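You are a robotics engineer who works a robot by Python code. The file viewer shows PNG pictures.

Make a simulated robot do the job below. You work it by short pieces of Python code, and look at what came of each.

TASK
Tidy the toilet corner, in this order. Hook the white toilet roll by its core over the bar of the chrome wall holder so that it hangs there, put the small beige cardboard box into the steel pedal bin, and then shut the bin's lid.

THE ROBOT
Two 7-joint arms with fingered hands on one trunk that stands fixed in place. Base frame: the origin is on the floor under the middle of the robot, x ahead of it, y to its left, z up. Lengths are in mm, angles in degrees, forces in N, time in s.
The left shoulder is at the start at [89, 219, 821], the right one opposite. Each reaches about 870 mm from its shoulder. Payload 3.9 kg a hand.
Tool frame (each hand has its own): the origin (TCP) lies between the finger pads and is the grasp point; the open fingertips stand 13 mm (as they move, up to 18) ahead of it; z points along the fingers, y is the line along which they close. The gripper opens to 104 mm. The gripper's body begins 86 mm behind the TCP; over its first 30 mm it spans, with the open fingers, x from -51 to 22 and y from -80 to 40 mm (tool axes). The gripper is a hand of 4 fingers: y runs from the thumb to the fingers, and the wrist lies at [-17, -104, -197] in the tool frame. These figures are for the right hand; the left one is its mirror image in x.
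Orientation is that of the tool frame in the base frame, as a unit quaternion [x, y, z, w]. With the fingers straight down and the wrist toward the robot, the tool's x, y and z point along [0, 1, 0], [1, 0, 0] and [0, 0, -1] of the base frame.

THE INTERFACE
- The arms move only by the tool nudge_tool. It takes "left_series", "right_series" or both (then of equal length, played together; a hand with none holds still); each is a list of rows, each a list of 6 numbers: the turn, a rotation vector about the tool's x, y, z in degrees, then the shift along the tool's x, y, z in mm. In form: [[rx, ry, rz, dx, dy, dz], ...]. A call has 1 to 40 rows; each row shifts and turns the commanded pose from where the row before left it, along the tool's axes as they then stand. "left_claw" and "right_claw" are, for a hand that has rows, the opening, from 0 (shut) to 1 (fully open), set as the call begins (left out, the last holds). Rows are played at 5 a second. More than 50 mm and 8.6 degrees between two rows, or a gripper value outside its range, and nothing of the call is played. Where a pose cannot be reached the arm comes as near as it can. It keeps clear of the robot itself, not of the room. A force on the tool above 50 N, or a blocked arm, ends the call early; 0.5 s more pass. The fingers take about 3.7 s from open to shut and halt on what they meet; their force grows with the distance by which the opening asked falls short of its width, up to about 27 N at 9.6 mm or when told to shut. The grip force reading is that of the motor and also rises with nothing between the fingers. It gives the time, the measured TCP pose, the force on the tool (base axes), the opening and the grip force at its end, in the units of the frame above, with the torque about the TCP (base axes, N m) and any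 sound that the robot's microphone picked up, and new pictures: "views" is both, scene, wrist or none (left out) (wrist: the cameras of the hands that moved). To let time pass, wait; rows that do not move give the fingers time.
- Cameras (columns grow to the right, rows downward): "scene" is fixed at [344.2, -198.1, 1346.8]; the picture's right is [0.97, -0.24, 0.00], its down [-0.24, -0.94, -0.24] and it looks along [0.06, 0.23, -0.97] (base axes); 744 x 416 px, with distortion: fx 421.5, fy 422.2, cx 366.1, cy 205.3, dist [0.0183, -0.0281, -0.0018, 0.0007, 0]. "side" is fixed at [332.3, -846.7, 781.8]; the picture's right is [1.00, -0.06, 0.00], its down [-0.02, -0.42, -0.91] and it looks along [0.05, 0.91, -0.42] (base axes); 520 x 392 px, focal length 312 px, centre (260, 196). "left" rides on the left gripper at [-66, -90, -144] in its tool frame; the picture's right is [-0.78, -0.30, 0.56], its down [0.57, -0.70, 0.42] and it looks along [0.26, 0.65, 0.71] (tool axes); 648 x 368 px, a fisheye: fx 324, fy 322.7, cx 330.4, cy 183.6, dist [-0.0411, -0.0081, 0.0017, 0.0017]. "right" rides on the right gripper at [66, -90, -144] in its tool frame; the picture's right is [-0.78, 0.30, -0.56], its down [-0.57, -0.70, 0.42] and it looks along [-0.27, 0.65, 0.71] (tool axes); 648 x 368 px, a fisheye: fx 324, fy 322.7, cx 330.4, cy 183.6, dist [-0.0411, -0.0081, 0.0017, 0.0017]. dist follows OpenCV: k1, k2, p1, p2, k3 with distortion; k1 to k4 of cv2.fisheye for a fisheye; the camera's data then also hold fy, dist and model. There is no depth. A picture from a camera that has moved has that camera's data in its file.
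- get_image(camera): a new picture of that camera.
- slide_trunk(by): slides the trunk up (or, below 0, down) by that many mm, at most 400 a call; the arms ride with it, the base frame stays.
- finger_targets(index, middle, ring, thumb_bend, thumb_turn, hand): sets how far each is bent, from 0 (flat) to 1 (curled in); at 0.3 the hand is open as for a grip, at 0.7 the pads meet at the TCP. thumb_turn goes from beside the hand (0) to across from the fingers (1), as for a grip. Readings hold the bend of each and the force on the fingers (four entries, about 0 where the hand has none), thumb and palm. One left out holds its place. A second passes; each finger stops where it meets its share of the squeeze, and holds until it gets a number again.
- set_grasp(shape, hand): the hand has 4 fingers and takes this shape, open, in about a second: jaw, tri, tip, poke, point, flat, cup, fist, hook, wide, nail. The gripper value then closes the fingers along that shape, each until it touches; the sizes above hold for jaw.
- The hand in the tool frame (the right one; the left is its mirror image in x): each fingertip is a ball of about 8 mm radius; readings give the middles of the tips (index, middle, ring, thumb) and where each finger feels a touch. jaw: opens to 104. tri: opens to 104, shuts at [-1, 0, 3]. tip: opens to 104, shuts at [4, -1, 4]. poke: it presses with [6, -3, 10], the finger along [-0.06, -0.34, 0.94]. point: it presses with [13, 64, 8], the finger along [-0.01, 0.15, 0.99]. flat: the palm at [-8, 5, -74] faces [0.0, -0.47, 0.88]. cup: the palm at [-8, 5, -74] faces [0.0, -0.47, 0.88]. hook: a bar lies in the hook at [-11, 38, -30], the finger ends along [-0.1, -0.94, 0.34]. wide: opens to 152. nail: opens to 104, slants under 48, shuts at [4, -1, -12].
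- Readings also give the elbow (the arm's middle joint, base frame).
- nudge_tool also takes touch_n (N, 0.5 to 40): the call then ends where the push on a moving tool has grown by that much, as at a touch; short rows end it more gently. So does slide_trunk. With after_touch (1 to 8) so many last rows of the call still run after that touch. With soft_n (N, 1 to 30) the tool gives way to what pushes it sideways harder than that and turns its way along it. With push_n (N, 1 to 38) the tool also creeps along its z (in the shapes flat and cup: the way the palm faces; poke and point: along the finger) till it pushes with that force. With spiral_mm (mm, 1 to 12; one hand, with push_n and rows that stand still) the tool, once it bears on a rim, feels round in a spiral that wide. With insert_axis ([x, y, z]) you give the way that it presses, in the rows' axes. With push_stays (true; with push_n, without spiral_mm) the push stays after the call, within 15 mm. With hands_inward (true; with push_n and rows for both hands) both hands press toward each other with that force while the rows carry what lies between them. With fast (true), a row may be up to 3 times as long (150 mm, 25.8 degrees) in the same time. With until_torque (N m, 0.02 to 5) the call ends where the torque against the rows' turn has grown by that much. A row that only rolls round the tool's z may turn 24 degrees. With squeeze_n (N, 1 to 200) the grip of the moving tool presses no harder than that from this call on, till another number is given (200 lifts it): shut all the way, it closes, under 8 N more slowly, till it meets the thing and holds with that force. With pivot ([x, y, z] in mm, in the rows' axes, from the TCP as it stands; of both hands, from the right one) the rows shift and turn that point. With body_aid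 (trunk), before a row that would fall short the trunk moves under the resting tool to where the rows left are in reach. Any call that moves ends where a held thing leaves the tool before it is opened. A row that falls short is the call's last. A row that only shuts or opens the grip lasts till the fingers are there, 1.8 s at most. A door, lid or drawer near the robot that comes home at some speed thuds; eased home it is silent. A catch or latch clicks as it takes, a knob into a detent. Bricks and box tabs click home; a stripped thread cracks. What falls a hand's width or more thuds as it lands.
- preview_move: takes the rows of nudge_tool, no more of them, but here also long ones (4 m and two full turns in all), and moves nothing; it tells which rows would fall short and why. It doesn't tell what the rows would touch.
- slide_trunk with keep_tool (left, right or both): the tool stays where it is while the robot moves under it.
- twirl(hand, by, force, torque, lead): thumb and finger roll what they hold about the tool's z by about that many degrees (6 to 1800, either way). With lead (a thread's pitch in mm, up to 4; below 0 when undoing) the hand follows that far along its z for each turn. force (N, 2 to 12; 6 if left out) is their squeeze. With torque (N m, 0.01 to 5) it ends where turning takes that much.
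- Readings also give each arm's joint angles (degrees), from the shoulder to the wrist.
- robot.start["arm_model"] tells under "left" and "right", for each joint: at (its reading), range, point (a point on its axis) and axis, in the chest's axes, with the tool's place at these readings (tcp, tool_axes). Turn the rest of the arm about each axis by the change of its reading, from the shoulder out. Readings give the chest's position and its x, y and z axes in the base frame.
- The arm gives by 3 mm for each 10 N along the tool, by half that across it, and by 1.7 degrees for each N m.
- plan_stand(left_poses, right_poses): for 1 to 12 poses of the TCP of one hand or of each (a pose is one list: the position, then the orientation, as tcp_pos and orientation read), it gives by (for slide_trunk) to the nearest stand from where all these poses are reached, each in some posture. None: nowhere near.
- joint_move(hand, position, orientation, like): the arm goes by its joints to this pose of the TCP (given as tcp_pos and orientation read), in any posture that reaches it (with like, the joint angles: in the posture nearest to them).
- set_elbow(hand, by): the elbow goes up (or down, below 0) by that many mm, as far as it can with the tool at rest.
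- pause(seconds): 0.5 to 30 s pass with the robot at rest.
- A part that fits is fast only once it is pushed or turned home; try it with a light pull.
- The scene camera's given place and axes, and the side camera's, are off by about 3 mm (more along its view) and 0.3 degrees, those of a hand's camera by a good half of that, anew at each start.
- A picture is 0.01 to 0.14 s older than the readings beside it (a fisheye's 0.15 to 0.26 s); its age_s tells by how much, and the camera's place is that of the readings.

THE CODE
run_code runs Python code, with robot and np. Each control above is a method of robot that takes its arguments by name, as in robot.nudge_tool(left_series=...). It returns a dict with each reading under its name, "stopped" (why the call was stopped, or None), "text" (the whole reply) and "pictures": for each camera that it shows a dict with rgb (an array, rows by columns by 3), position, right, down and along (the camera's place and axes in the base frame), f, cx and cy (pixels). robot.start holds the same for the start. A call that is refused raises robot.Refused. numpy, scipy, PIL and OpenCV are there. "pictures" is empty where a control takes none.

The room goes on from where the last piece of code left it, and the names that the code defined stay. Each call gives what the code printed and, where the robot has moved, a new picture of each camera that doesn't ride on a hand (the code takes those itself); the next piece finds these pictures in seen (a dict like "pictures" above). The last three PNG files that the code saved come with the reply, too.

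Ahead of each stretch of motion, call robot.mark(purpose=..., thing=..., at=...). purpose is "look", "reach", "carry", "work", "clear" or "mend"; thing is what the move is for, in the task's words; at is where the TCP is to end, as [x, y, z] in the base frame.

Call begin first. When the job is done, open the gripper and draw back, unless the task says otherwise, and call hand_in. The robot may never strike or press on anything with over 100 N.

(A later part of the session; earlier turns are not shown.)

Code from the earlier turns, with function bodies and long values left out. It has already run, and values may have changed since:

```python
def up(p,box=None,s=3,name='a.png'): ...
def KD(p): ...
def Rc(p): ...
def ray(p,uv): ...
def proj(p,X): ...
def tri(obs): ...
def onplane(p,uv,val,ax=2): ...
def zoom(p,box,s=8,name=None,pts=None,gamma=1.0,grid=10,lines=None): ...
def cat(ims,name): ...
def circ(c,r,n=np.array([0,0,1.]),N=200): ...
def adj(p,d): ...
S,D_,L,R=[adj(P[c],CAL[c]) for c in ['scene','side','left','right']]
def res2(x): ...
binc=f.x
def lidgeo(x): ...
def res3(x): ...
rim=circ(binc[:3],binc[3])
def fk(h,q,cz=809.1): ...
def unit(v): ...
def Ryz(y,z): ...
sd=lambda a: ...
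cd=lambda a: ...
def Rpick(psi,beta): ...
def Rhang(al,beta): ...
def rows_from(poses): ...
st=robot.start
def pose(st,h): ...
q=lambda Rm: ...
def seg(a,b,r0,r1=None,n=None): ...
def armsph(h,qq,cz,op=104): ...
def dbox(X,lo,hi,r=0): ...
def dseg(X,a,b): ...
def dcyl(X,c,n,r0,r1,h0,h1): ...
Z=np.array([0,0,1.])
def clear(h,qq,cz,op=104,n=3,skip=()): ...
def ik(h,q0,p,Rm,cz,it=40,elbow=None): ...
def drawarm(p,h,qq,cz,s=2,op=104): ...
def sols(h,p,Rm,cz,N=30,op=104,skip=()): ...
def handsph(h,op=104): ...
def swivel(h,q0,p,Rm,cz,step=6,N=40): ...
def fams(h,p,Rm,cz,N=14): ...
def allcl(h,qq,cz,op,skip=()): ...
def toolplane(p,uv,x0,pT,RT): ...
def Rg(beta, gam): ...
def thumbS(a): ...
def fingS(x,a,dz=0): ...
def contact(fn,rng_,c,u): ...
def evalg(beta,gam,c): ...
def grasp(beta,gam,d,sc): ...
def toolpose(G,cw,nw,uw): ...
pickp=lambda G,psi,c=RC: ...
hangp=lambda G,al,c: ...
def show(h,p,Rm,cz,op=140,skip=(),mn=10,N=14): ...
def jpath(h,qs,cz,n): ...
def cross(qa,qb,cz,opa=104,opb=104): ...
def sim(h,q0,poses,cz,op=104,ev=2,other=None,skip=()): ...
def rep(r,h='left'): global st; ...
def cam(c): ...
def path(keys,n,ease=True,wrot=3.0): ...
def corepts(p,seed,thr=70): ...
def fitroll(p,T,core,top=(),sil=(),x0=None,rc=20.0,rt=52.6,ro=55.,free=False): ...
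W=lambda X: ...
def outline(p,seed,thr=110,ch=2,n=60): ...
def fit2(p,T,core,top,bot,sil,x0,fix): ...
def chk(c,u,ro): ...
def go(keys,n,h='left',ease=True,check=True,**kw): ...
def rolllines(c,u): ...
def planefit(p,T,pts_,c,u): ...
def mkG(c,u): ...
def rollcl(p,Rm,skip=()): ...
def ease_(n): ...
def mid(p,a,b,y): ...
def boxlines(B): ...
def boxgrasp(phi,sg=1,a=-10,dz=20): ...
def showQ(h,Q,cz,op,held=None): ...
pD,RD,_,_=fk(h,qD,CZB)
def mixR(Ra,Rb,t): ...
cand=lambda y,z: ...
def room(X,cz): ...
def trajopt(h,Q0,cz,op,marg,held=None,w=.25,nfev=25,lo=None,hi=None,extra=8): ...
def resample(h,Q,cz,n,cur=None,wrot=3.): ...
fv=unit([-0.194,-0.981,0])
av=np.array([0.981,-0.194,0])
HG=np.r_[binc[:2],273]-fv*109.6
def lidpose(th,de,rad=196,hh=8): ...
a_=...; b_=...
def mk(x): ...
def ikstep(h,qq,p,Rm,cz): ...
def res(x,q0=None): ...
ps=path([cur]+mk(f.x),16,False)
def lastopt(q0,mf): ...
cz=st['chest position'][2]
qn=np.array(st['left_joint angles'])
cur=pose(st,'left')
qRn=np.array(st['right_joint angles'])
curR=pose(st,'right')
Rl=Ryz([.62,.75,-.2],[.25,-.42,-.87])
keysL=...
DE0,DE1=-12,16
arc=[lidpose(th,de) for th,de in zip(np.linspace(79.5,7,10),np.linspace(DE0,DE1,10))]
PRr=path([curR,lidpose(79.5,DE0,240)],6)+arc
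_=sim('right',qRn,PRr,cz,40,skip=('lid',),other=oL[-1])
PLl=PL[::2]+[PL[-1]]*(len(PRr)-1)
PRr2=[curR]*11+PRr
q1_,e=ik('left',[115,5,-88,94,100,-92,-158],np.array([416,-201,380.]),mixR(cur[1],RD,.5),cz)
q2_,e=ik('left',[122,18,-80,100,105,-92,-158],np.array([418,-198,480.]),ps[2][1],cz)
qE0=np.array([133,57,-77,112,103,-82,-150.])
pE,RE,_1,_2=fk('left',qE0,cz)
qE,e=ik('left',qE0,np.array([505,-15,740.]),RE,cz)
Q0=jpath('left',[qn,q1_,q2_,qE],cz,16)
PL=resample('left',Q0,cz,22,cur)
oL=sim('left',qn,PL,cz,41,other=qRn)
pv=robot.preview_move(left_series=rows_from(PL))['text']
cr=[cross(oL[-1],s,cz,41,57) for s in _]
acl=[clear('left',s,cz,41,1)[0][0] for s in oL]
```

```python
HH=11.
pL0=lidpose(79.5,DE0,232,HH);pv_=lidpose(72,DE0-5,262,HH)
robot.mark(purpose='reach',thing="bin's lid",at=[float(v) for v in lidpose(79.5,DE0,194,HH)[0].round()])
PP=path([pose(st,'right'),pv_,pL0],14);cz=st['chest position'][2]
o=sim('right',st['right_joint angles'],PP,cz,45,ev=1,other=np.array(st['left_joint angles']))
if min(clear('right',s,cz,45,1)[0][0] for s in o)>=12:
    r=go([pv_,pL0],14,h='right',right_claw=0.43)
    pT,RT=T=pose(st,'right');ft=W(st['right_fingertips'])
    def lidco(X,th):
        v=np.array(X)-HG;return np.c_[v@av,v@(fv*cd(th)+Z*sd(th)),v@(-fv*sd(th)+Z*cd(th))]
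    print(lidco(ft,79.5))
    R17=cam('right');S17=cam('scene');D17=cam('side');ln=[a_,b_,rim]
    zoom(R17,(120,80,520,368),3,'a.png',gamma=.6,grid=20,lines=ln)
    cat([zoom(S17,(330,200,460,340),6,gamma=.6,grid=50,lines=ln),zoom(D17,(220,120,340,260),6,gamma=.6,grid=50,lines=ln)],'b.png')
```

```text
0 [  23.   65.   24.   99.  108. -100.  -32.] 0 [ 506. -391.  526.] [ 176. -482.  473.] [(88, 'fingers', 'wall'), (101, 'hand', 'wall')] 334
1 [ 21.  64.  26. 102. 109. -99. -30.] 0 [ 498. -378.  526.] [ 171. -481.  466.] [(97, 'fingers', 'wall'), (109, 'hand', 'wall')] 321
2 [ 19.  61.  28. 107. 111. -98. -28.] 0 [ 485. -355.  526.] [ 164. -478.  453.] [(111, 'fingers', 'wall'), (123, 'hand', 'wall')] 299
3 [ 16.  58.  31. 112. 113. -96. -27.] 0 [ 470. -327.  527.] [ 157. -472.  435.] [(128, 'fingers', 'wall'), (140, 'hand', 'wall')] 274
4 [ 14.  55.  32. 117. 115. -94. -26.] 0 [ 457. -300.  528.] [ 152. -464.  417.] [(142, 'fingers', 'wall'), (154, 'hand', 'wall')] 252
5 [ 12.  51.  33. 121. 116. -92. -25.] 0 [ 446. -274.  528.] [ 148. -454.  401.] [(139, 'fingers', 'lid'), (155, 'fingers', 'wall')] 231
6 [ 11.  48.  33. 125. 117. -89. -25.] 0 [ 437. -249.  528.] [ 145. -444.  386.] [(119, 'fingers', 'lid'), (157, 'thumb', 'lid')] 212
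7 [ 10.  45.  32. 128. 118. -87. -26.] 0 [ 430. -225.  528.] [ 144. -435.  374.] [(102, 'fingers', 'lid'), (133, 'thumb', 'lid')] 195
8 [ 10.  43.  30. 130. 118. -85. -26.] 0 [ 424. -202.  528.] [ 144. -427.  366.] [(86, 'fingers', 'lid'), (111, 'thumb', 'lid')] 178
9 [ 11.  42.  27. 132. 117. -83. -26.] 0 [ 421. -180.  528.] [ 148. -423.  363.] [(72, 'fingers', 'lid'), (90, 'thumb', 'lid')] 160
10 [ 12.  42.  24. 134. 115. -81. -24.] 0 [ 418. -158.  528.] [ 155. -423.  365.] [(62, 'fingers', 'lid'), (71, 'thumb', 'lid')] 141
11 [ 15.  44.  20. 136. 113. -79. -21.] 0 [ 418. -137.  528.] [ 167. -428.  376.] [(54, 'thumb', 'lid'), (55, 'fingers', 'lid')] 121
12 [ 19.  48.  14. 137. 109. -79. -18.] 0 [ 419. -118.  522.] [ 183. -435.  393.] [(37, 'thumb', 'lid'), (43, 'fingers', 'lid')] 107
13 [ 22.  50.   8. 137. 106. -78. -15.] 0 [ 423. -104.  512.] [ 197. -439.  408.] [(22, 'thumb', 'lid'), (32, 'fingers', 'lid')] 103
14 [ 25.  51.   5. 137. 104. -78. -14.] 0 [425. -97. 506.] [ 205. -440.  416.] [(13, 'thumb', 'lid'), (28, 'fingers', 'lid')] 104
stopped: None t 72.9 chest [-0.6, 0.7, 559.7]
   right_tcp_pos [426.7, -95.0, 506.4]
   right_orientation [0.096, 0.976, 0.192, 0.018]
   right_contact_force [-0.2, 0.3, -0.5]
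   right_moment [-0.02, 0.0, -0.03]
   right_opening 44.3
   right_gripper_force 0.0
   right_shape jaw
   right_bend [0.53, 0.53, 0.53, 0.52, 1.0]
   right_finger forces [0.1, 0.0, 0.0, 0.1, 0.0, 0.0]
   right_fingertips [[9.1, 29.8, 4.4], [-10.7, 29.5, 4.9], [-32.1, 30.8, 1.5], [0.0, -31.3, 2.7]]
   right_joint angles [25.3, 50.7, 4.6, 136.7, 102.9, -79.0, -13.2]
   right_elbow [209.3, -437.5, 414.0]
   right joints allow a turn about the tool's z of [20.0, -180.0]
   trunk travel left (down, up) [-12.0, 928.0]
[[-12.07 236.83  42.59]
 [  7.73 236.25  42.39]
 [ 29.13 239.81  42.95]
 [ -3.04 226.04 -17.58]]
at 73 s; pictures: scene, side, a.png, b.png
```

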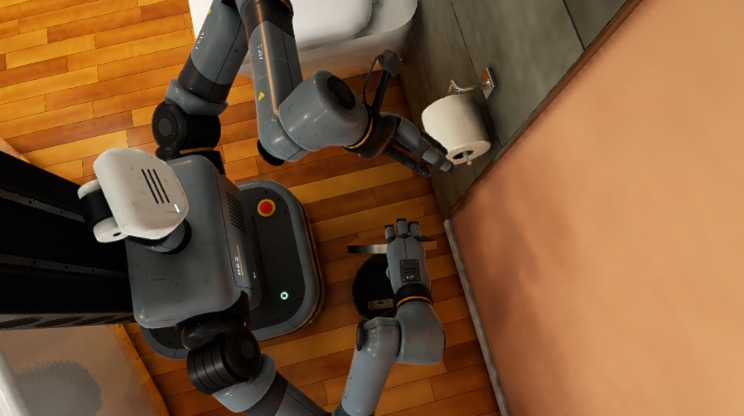

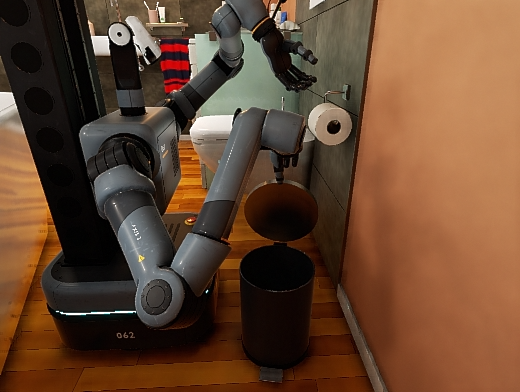

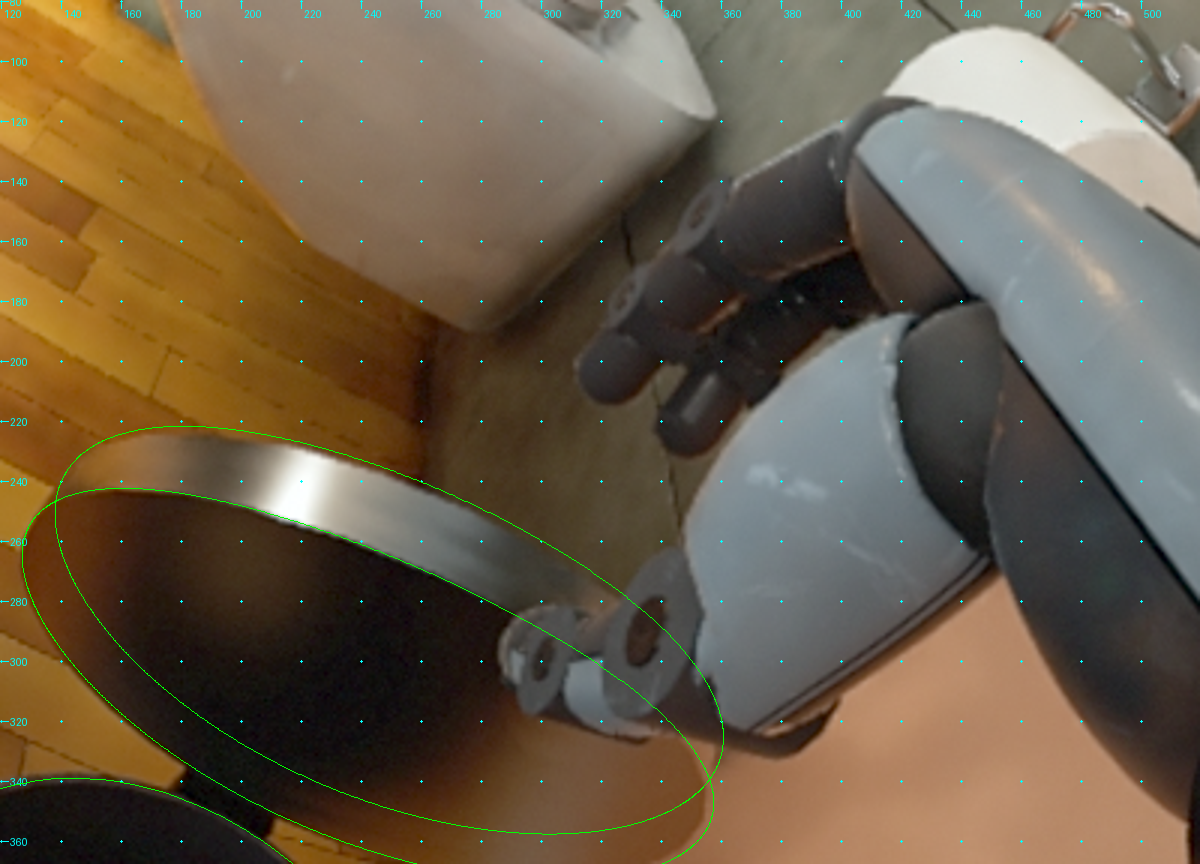

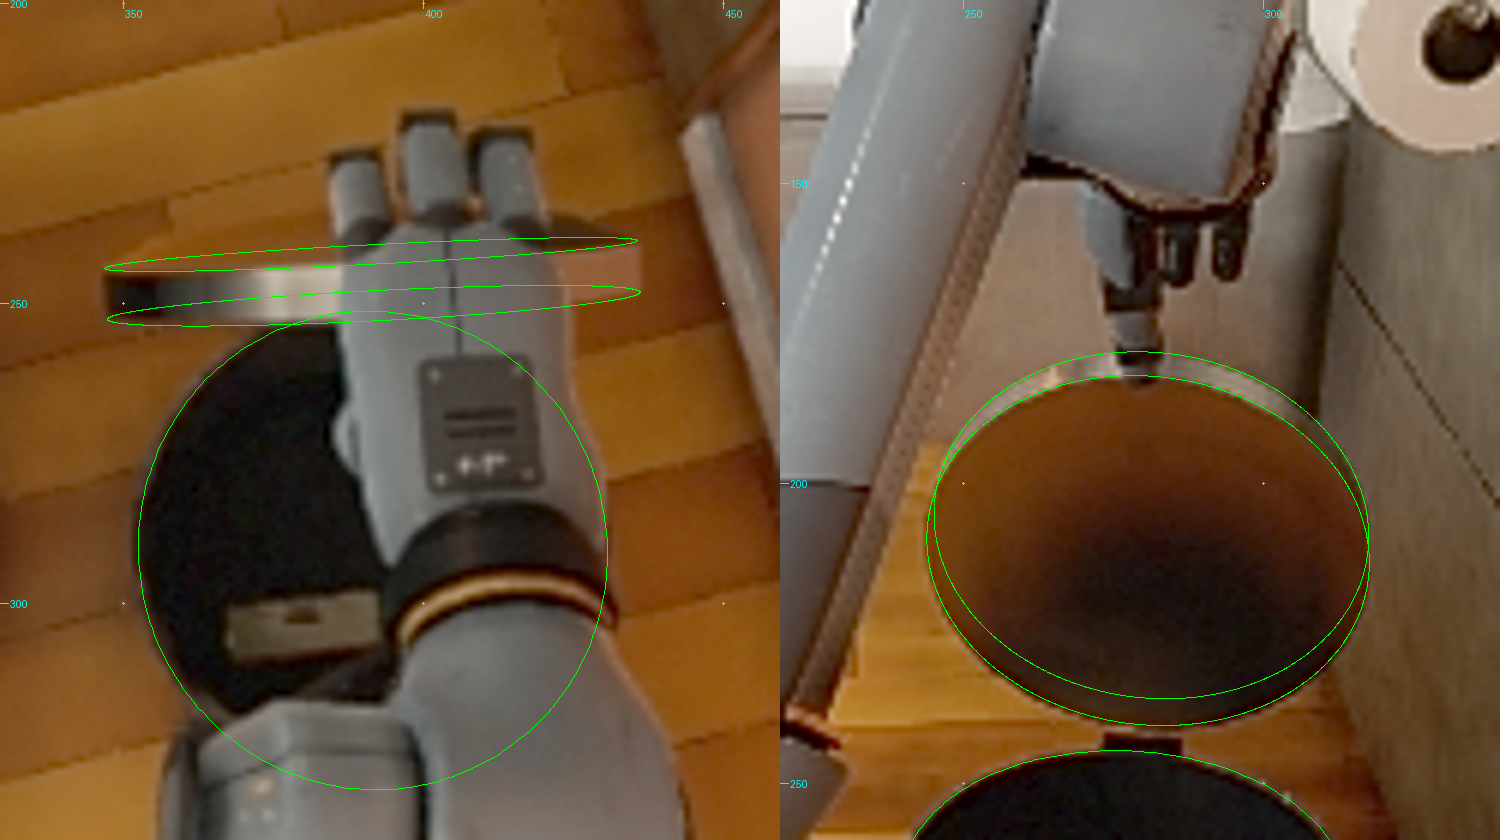

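```python
r=go([lidpose(79.5,DE0,193,HH)],5,h='right',right_claw=0.31,touch_n=3)
def arcgo(th0,th1,n,rad=(193,193),de=None,**kw):
    tt=ease_(n);dE=lambda th:DE0+(DE1-DE0)*(79.5-th)/72.5
    ps=[lidpose(th0+(th1-th0)*t,dE(th0+(th1-th0)*t) if de is None else de[0]+(de[1]-de[0])*t,rad[0]+(rad[1]-rad[0])*t,HH) for t in tt]
    cur=pose(st,'right');d0=cur[0]-ps[0][0];ps=[(p+d0*(1-t),Rm) for (p,Rm),t in zip(ps,tt)];ps[0]=cur
    rows=rows_from(ps);pv=robot.preview_move(right_series=rows)['text']
    if 'every row is in reach' not in pv:print('NOT MOVED',pv);return None
    r=robot.nudge_tool(right_series=rows,**kw);rep(r,'right');return r
def lidlines(th):
    r_=fv*cd(th)+Z*sd(th);n=-fv*sd(th)+Z*cd(th);c=HG+r_*109.6-n*3
    return [circ(c,101.5,n),circ(c+n*18,101.5,n),rim]
def lidpics(th):
    global pT,RT
    pT,RT=pose(st,'right');print(lidco(W(st['right_fingertips']),th),W(st['right_fingertips']))
    R_=cam('right');S_=cam('scene');Dd=cam('side');ln=lidlines(th)
    zoom(R_,(100,80,500,368),3,'a.png',gamma=.6,grid=20,lines=ln)
    cat([zoom(S_,(330,220,460,360),6,gamma=.6,grid=50,lines=ln),zoom(Dd,(220,160,340,392),4,gamma=.6,grid=50,lines=ln)],'b.png')
    return R_,S_,Dd
if r and not r['stopped']:
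    robot.mark(purpose='work',thing="bin's lid",at=[float(v) for v in lidpose(7,DE1,196,HH)[0].round()])
    r=arcgo(79.5,60,8,touch_n=4)
    lidpics(60)
```

```text
stopped: None t 74.8 chest [-0.6, 0.7, 559.7]
   right_tcp_pos [425.3, -89.7, 464.8]
   right_orientation [0.097, 0.976, 0.194, 0.019]
   right_contact_force [-0.5, -0.1, -0.2]
   right_moment [0.03, 0.01, 0.0]
   right_opening 31.4
   right_gripper_force 0.2
   right_shape jaw
   right_bend [0.58, 0.58, 0.57, 0.58, 1.0]
   right_finger forces [0.0, 0.0, 0.0, 0.0, 0.0, 0.0]
   right_fingertips [[8.8, 24.6, 3.6], [-11.3, 24.3, 3.1], [-31.9, 23.5, 0.8], [-0.9, -25.2, 2.9]]
   right_joint angles [19.2, 49.4, 1.8, 138.6, 98.6, -76.1, -17.0]
   right_elbow [181.9, -435.9, 398.6]
   right joints allow a turn about the tool's z of [10.0, -180.0]
   trunk travel left (down, up) [-12.0, 928.0]
stopped: None t 77.8 chest [-0.6, 0.6, 559.7]
   right_tcp_pos [415.9, -152.2, 449.6]
   right_orientation [0.092, 0.951, 0.295, 0.03]
   right_contact_force [-0.2, 0.8, -0.6]
   right_moment [0.01, 0.04, -0.02]
   right_opening 31.4
   right_gripper_force 0.1
   right_shape jaw
   right_bend [0.58, 0.58, 0.57, 0.58, 1.0]
   right_finger forces [0.0, 0.1, 0.1, 0.0, 0.1, 0.0]
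   right_fingertips [[8.8, 24.6, 3.6], [-11.3, 24.3, 3.1], [-31.9, 23.5, 0.8], [-0.9, -25.2, 2.9]]
   right_joint angles [2.9, 41.9, 18.3, 135.9, 110.3, -78.9, -33.9]
   right_elbow [110.6, -422.0, 354.1]
   right joints allow a turn about the tool's z of [20.0, -170.0]
   trunk travel left (down, up) [-12.0, 928.0]
[[-11.36 195.63  36.23]
 [  8.74 196.14  35.95]
 [ 29.34 198.4   35.03]
 [ -1.52 192.45 -13.44]] [[ 411.53 -128.6   460.54]
 [ 431.15 -132.99  460.83]
 [ 450.99 -138.88  462.33]
 [ 413.15 -171.15  432.94]]
at 78 s; pictures: scene, side, a.png, b.png
```

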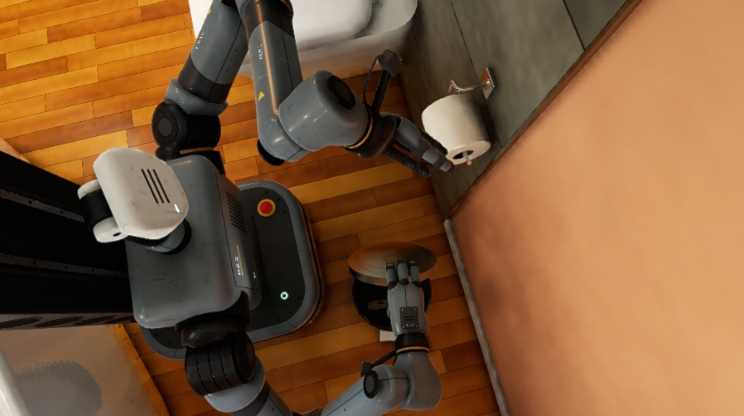

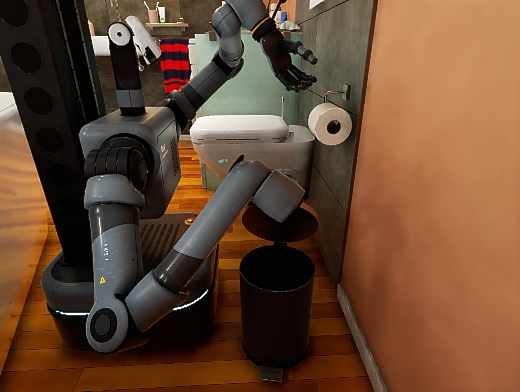

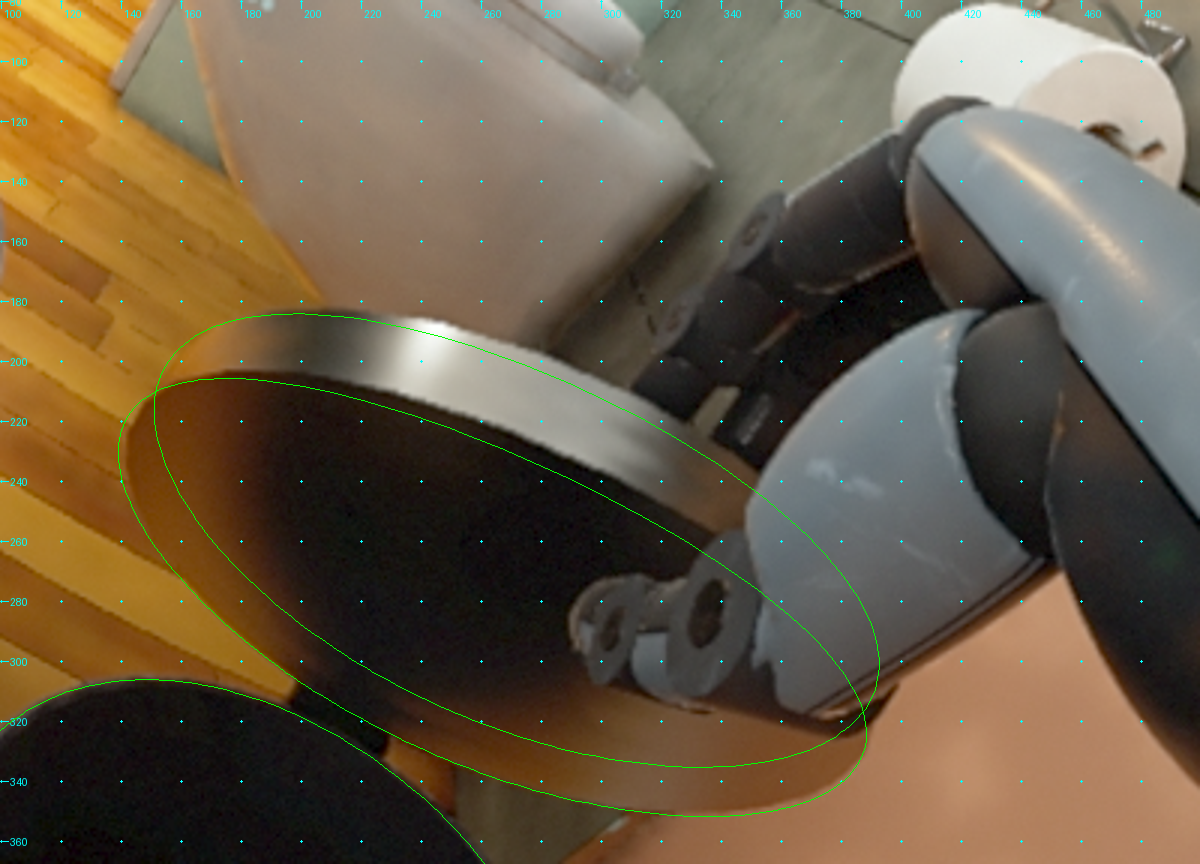

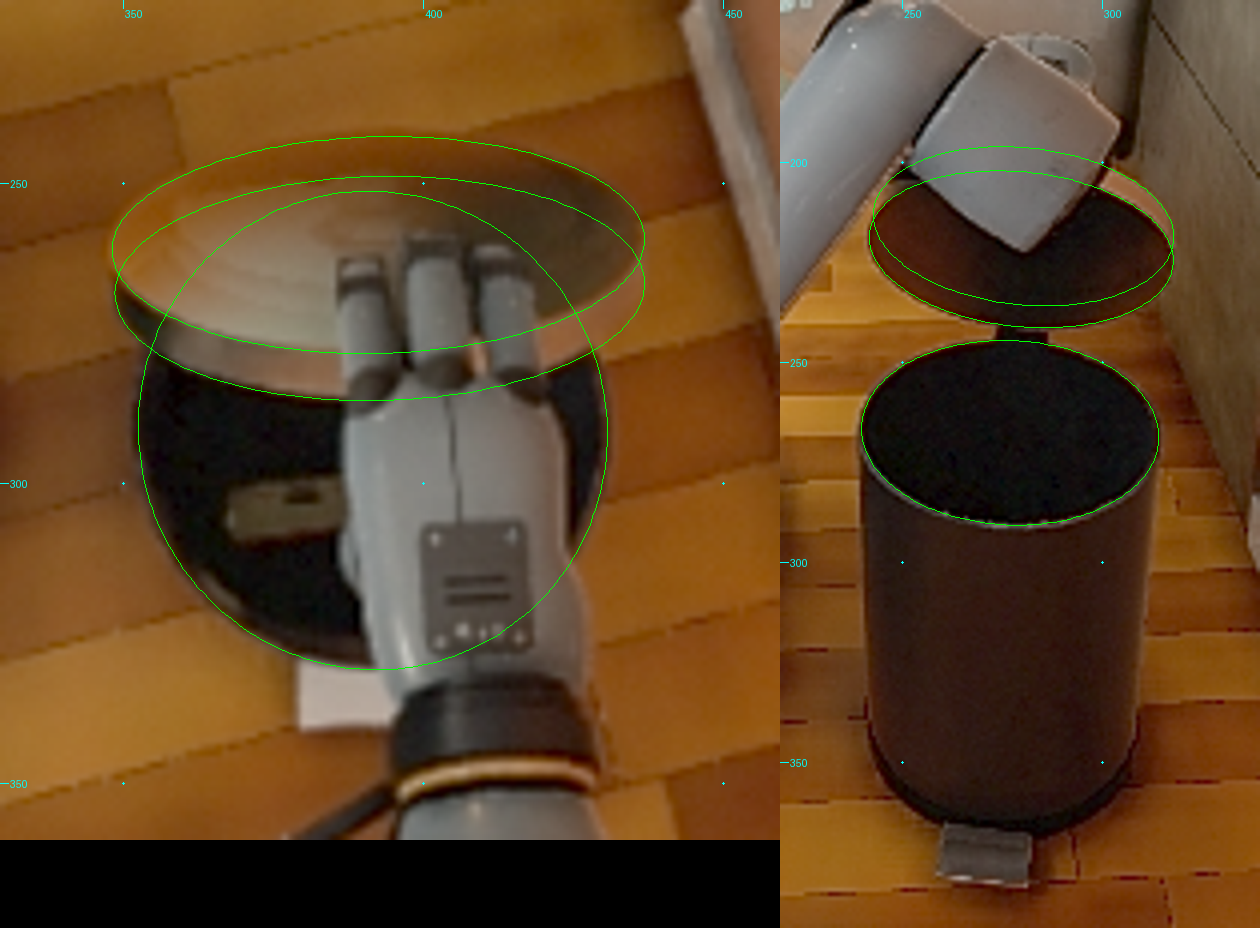

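```python
r=arcgo(60,11,16,rad=(193,195))
_p=lidpics(11);print(clear('right',st['right_joint angles'],st['chest position'][2],32,4,skip=('lid',)))
```

```text
stopped: None t 81.5 chest [1.2, -1.4, 559.0]
   right_tcp_pos [394.3, -252.9, 322.9]
   right_orientation [0.082, 0.84, 0.534, 0.052]
   right_contact_force [1.0, -0.1, -0.3]
   right_moment [-0.01, -0.01, -0.01]
   right_opening 31.7
   right_gripper_force 0.1
   right_shape jaw
   right_bend [0.58, 0.58, 0.57, 0.58, 1.0]
   right_finger forces [0.1, 0.0, 0.0, 0.0, 0.2, 0.0]
   right_fingertips [[8.8, 24.6, 3.6], [-11.3, 24.3, 3.1], [-31.9, 23.5, 0.8], [-0.9, -25.2, 2.9]]
   right_touch [None, None, None, [0.4, -16.5, 0.5]]
   right_joint angles [-10.2, 22.0, 28.3, 106.4, 129.9, -96.8, -71.4]
   right_elbow [40.2, -345.2, 297.8]
   right joints allow a turn about the tool's z of [100.0, -110.0]
   trunk travel left (down, up) [-12.0, 928.0]
[[-12.96 188.23  35.38]
 [  7.14 188.78  35.21]
 [ 27.74 191.18  35.  ]
 [ -3.25 201.05 -12.74]] [[ 388.32 -237.76  343.65]
 [ 407.93 -242.21  343.59]
 [ 427.67 -248.57  343.83]
 [ 393.62 -260.99  298.85]]
[(21, 'thumb', 'bin'), (67, 'fingers', 'bin'), (78, 'elbow', 'base'), (92, 'hand', 'bin')]
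at 81 s; pictures: scene, side, a.png, b.png
```

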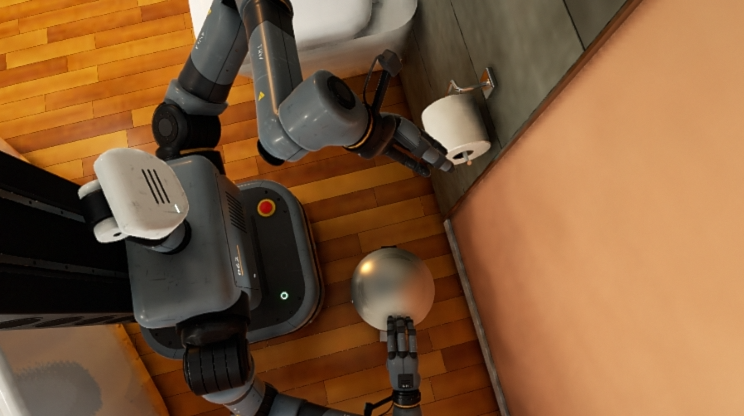

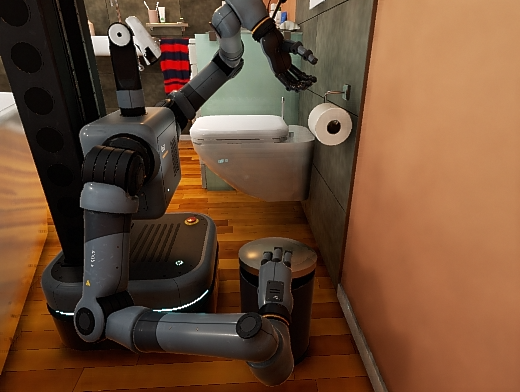

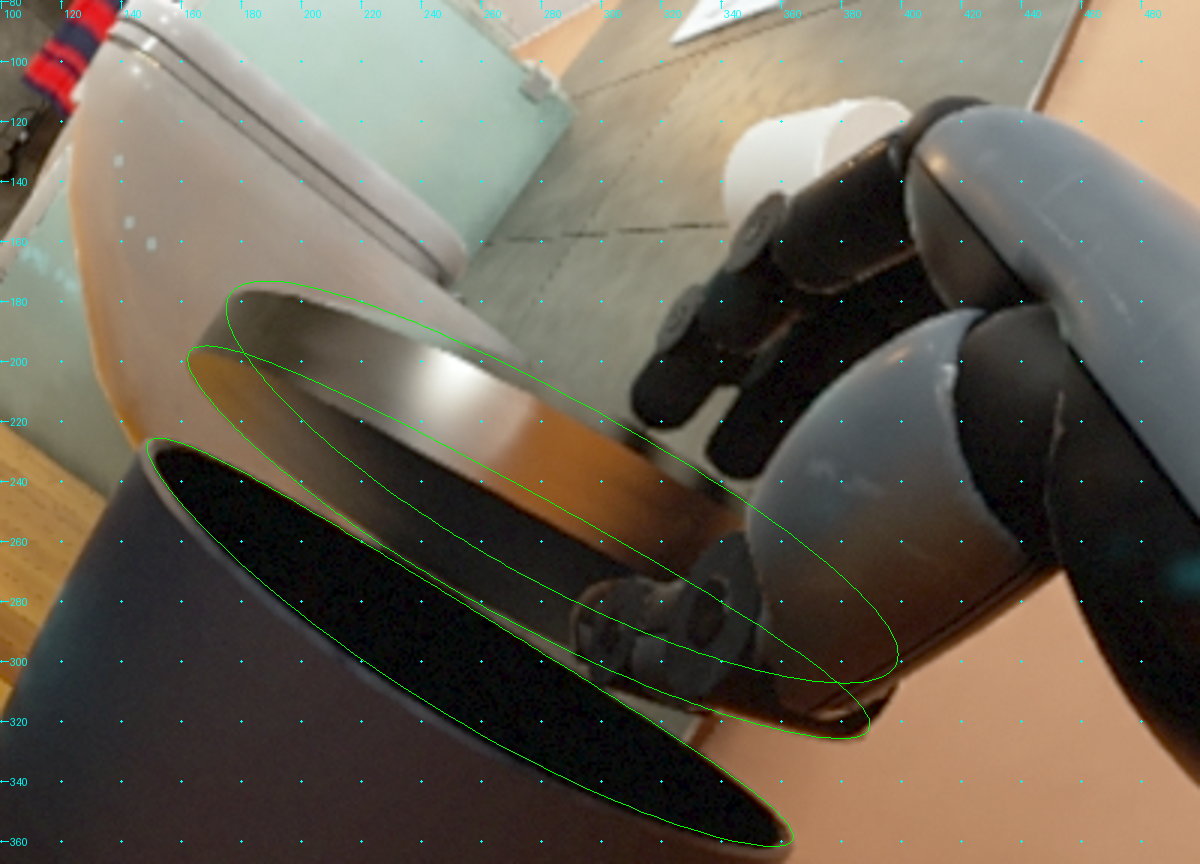

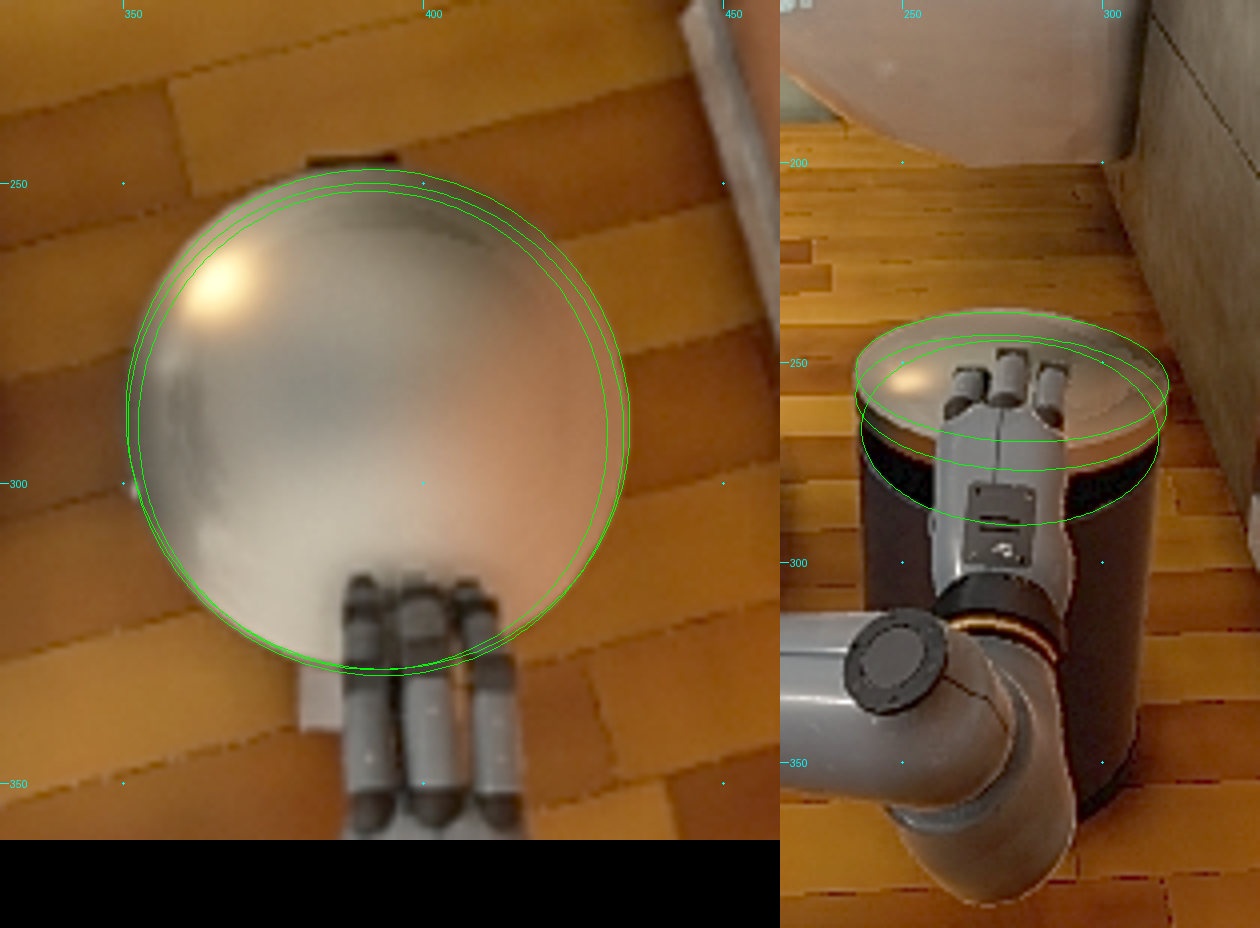

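```python
p,Rm=pose(st,'right')
ks=[(p+fv*(f_-90.2)+Z*(z_-298.9),Rm) for f_,z_ in((93,284),(100,281.5),(107,277.5),(111.5,272),(114,265),(114,249))]
robot.mark(purpose='work',thing="bin's lid",at=[float(v) for v in ks[-1][0].round()])
r=go(ks,18,h='right',touch_n=2.5)
_p=lidpics(0)
```

```text
stopped: stopped in row 16 (right hand): the force on the tool changed by as much as was asked; the commanded pose now lies on the row's line, as far along as the tool got t 85.2 chest [1.1, -1.3, 559.0]
   right_tcp_pos [389.5, -278.4, 283.2]
   right_orientation [0.084, 0.84, 0.534, 0.053]
   right_contact_force [-0.1, -0.5, 0.5]
   right_moment [0.02, -0.01, 0.02]
   right_opening 31.1
   right_gripper_force 0.1
   right_shape jaw
   right_bend [0.57, 0.57, 0.57, 0.58, 1.0]
   right_finger forces [0.0, 0.9, 0.1, 0.1, 0.1, 0.0]
   right_fingertips [[8.8, 24.6, 3.6], [-10.8, 24.0, 3.7], [-31.9, 23.5, 0.8], [-0.9, -25.2, 2.9]]
   right_touch [None, [-6.8, 22.4, 13.0], None, None]
   right_joint angles [-9.2, 22.5, 29.1, 97.8, 129.1, -102.3, -76.7]
   right_elbow [46.9, -349.1, 296.2]
   right joints allow a turn about the tool's z of [260.0, -100.0]
   trunk travel left (down, up) [-12.0, 928.0]
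   heard thud
   stopped in row 16 (right hand) the force on the tool changed by as much as was asked; the commanded pose now lies on the row's line, as far along as the tool got
[[-12.65 203.93  30.95]
 [  6.95 204.17  30.35]
 [ 28.04 207.08  31.12]
 [ -3.06 225.74 -13.85]] [[ 383.59 -263.23  303.95]
 [ 402.78 -267.27  303.35]
 [ 422.9  -274.22  304.12]
 [ 388.77 -286.49  259.15]]
at 85 s; pictures: scene, side, a.png, b.png
```

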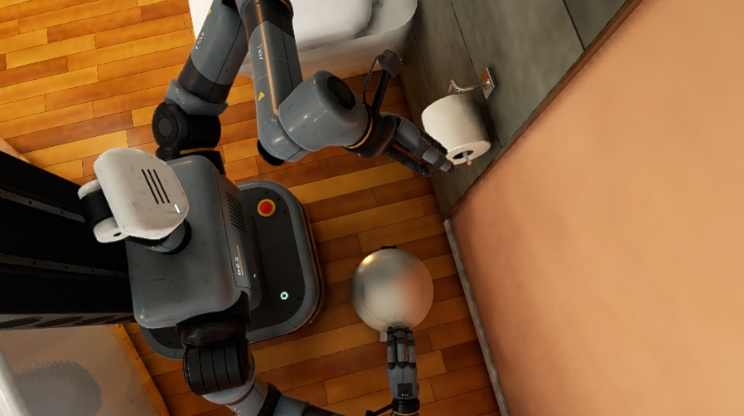

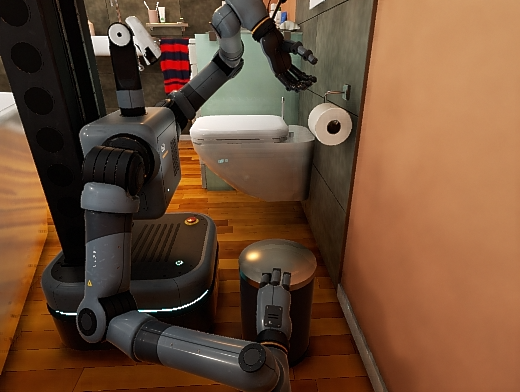

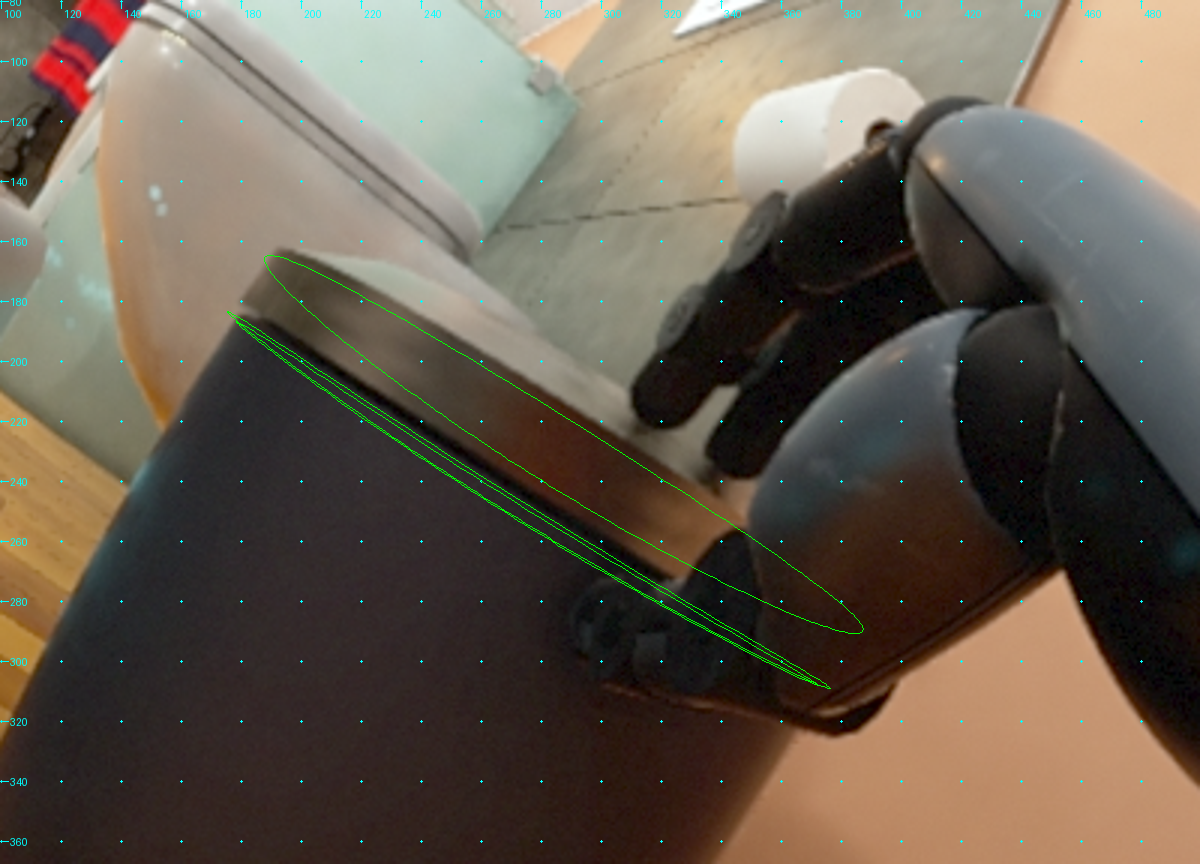

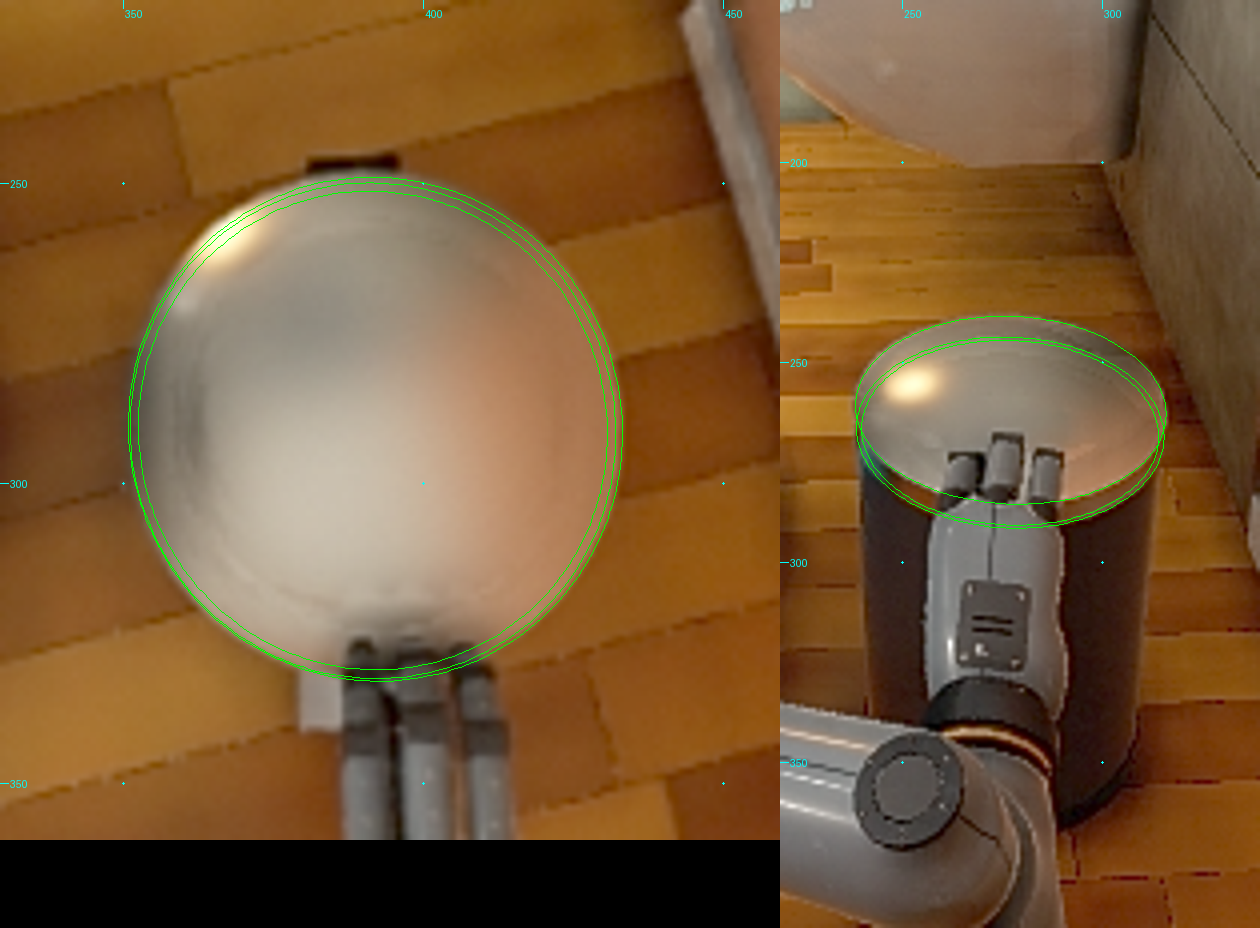

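```python
R18=_p[0]
zoom(R18,(160,150,360,300),6,'a.png',gamma=.45,grid=20)
g=np.array(R18['rgb']).astype(float).sum(2)
def oncyl(p,uv,r):
    o,d=ray(p,uv);oo=o[:2]-binc[:2];A=d[:2]@d[:2];B=oo@d[:2];t=(-B-np.sqrt(B*B-A*(oo@oo-r*r)))/A;X=o+d*t;return round((X[:2]-binc[:2])@fv[:2]),round(X[2],1)
for uu in(190,200,220,240,260,280,300):
    v0=int(185+(uu-182)*.62);col=g[v0-10:v0+14,uu];i=np.diff(col).argmin();j=i+1+np.diff(col)[i+1:].argmax()
    print(uu,'lid underside',oncyl(R18,(uu,v0-10+i+.5),101.5),'rim',oncyl(R18,(uu,v0-10+j+.5),98.5))
```

```text
190 lid underside (54, np.float64(273.3)) rim (49, np.float64(272.4))
200 lid underside (66, np.float64(273.5)) rim (63, np.float64(270.9))
220 lid underside (81, np.float64(272.9)) rim (78, np.float64(271.0))
240 lid underside (89, np.float64(272.8)) rim (87, np.float64(270.5))
260 lid underside (95, np.float64(273.2)) rim (93, np.float64(270.4))
280 lid underside (99, np.float64(273.0)) rim (96, np.float64(270.7))
300 lid underside (101, np.float64(273.7)) rim (98, np.float64(266.3))
at 85 s; pictures: a.png
```

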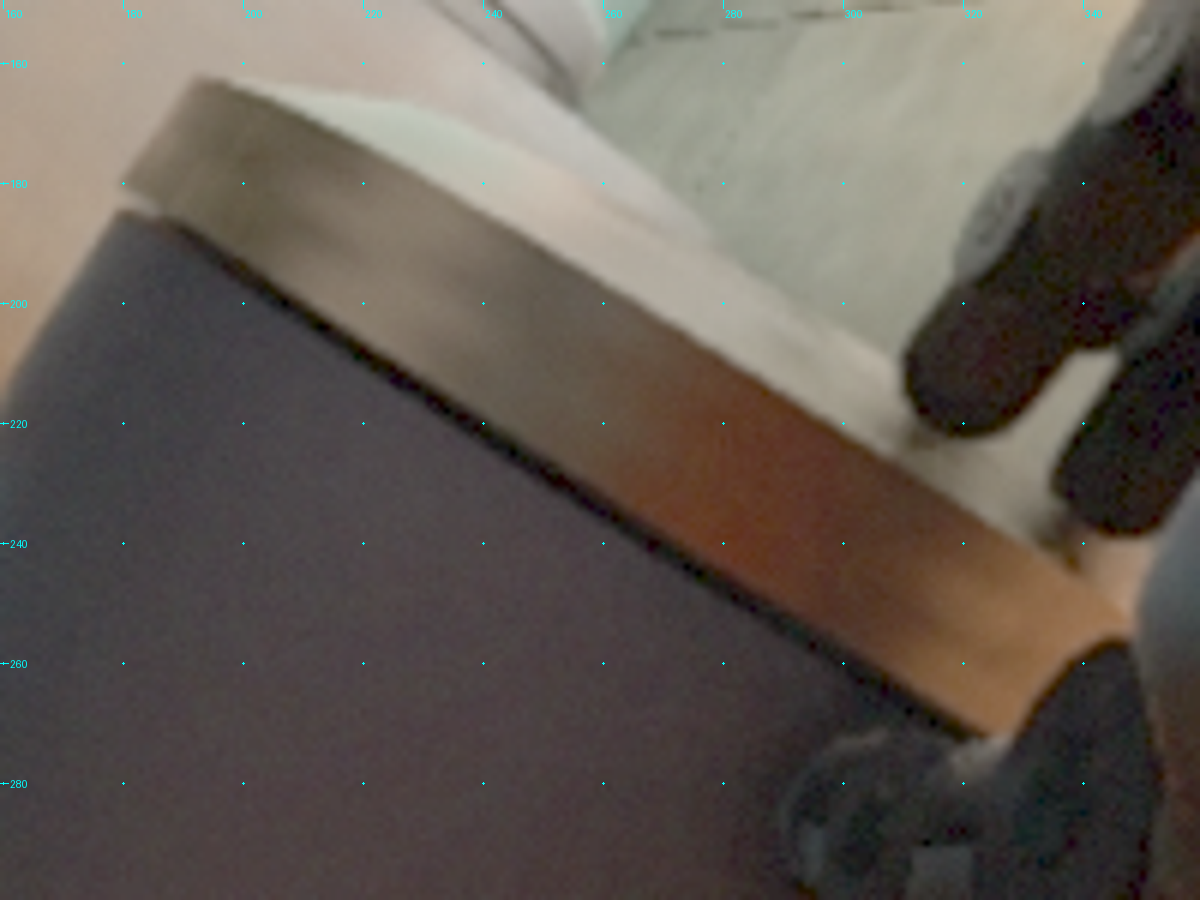

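```python
p,Rm=pose(st,'right');cz=st['chest position'][2]
Re=lidpose(35,10)[1]
PP=path([(p,Rm),(p+fv*28+Z*18,mixR(Rm,Re,.1)),(p+fv*75+Z*115+av*20,Re)],10)
o=sim('right',st['right_joint angles'],PP,cz,104,ev=5,skip=('lid',));print(clear('left',st['left_joint angles'],cz,104))
rows=rows_from(PP);pv=robot.preview_move(right_series=rows)['text'];print(pv)
if 'every row is in reach' in pv:
    robot.mark(purpose='clear',thing="bin's lid",at=[float(v) for v in PP[-1][0].round()])
    r=robot.nudge_tool(right_series=rows,left_series=[[0]*6]*len(rows),right_claw=1.0,left_claw=0.68);rep(r,'right');print(r['left_opening'],r['left_finger forces'],r['left_tcp_pos'])
Rf=cam('right');Lf=cam('left');Sf=cam('scene')
zoom(Rf,(0,0,648,368),2,'a.png',gamma=.6,grid=0);zoom(Lf,(0,0,648,368),2,'b.png',gamma=.9,grid=0)
cat([zoom(S,(290,40,530,370),3,gamma=.7,grid=50),zoom(Sf,(290,40,530,370),3,gamma=.7,grid=50)],'c.png')
```

```text
0 [  -9.   22.   29.   98.  129. -102.  -77.] 0 [ 390. -278.  283.] [  46. -347.  297.] [(24, 'thumb', 'bin'), (59, 'fingers', 'bin')] 
5 [  -9.   31.   35.  100.  132. -103.  -69.] 0 [ 385. -330.  331.] [  48. -386.  320.] [(83, 'thumb', 'bin'), (105, 'fingers', 'bin')] 
10 [  -6.   42.   39.  105.  131. -102.  -59.] 0 [ 395. -356.  398.] [  65. -430.  356.] [(142, 'thumb', 'bin'), (165, 'fingers', 'bin')] 
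[(62, 'fingers', 'roll'), (96, 'fingers', 'holder'), (101, 'wrist', 'head')]
every row is in reach
right fingertips at the last pose, as now bent (base frame): [[389.0, -334.0, 413.0], [409.0, -337.0, 413.0], [429.0, -343.0, 415.0], [391.0, -370.0, 379.0]]
stopped: None t 87.7 chest [1.2, -1.3, 559.0]
   right_tcp_pos [393.8, -353.8, 399.3]
   right_orientation [0.089, 0.921, 0.378, 0.036]
   right_contact_force [-0.3, -0.3, -0.3]
   right_moment [0.02, -0.03, -0.01]
   right_opening 96.3
   right_gripper_force 0.1
   right_shape jaw
   right_bend [0.32, 0.3, 0.3, 0.34, 0.98]
   right_finger forces [0.0, 0.0, 0.0, 0.0, 0.0, 0.1]
   right_fingertips [[11.6, 53.8, 3.8], [-11.5, 59.8, 4.0], [-34.2, 60.1, 0.1], [0.3, -60.1, 1.3]]
   right_joint angles [-5.6, 41.4, 39.0, 105.9, 130.3, -102.5, -58.7]
   right_elbow [64.7, -428.9, 355.2]
   right joints allow a turn about the tool's z of [260.0, -110.0]
   trunk travel left (down, up) [-12.0, 928.0]
103.5 [0.0, 0.0, 0.1, 0.1, 0.0, 0.1] [506.3, -15.5, 742.0]
at 89 s; pictures: scene, side, a.png, b.png, c.png
```

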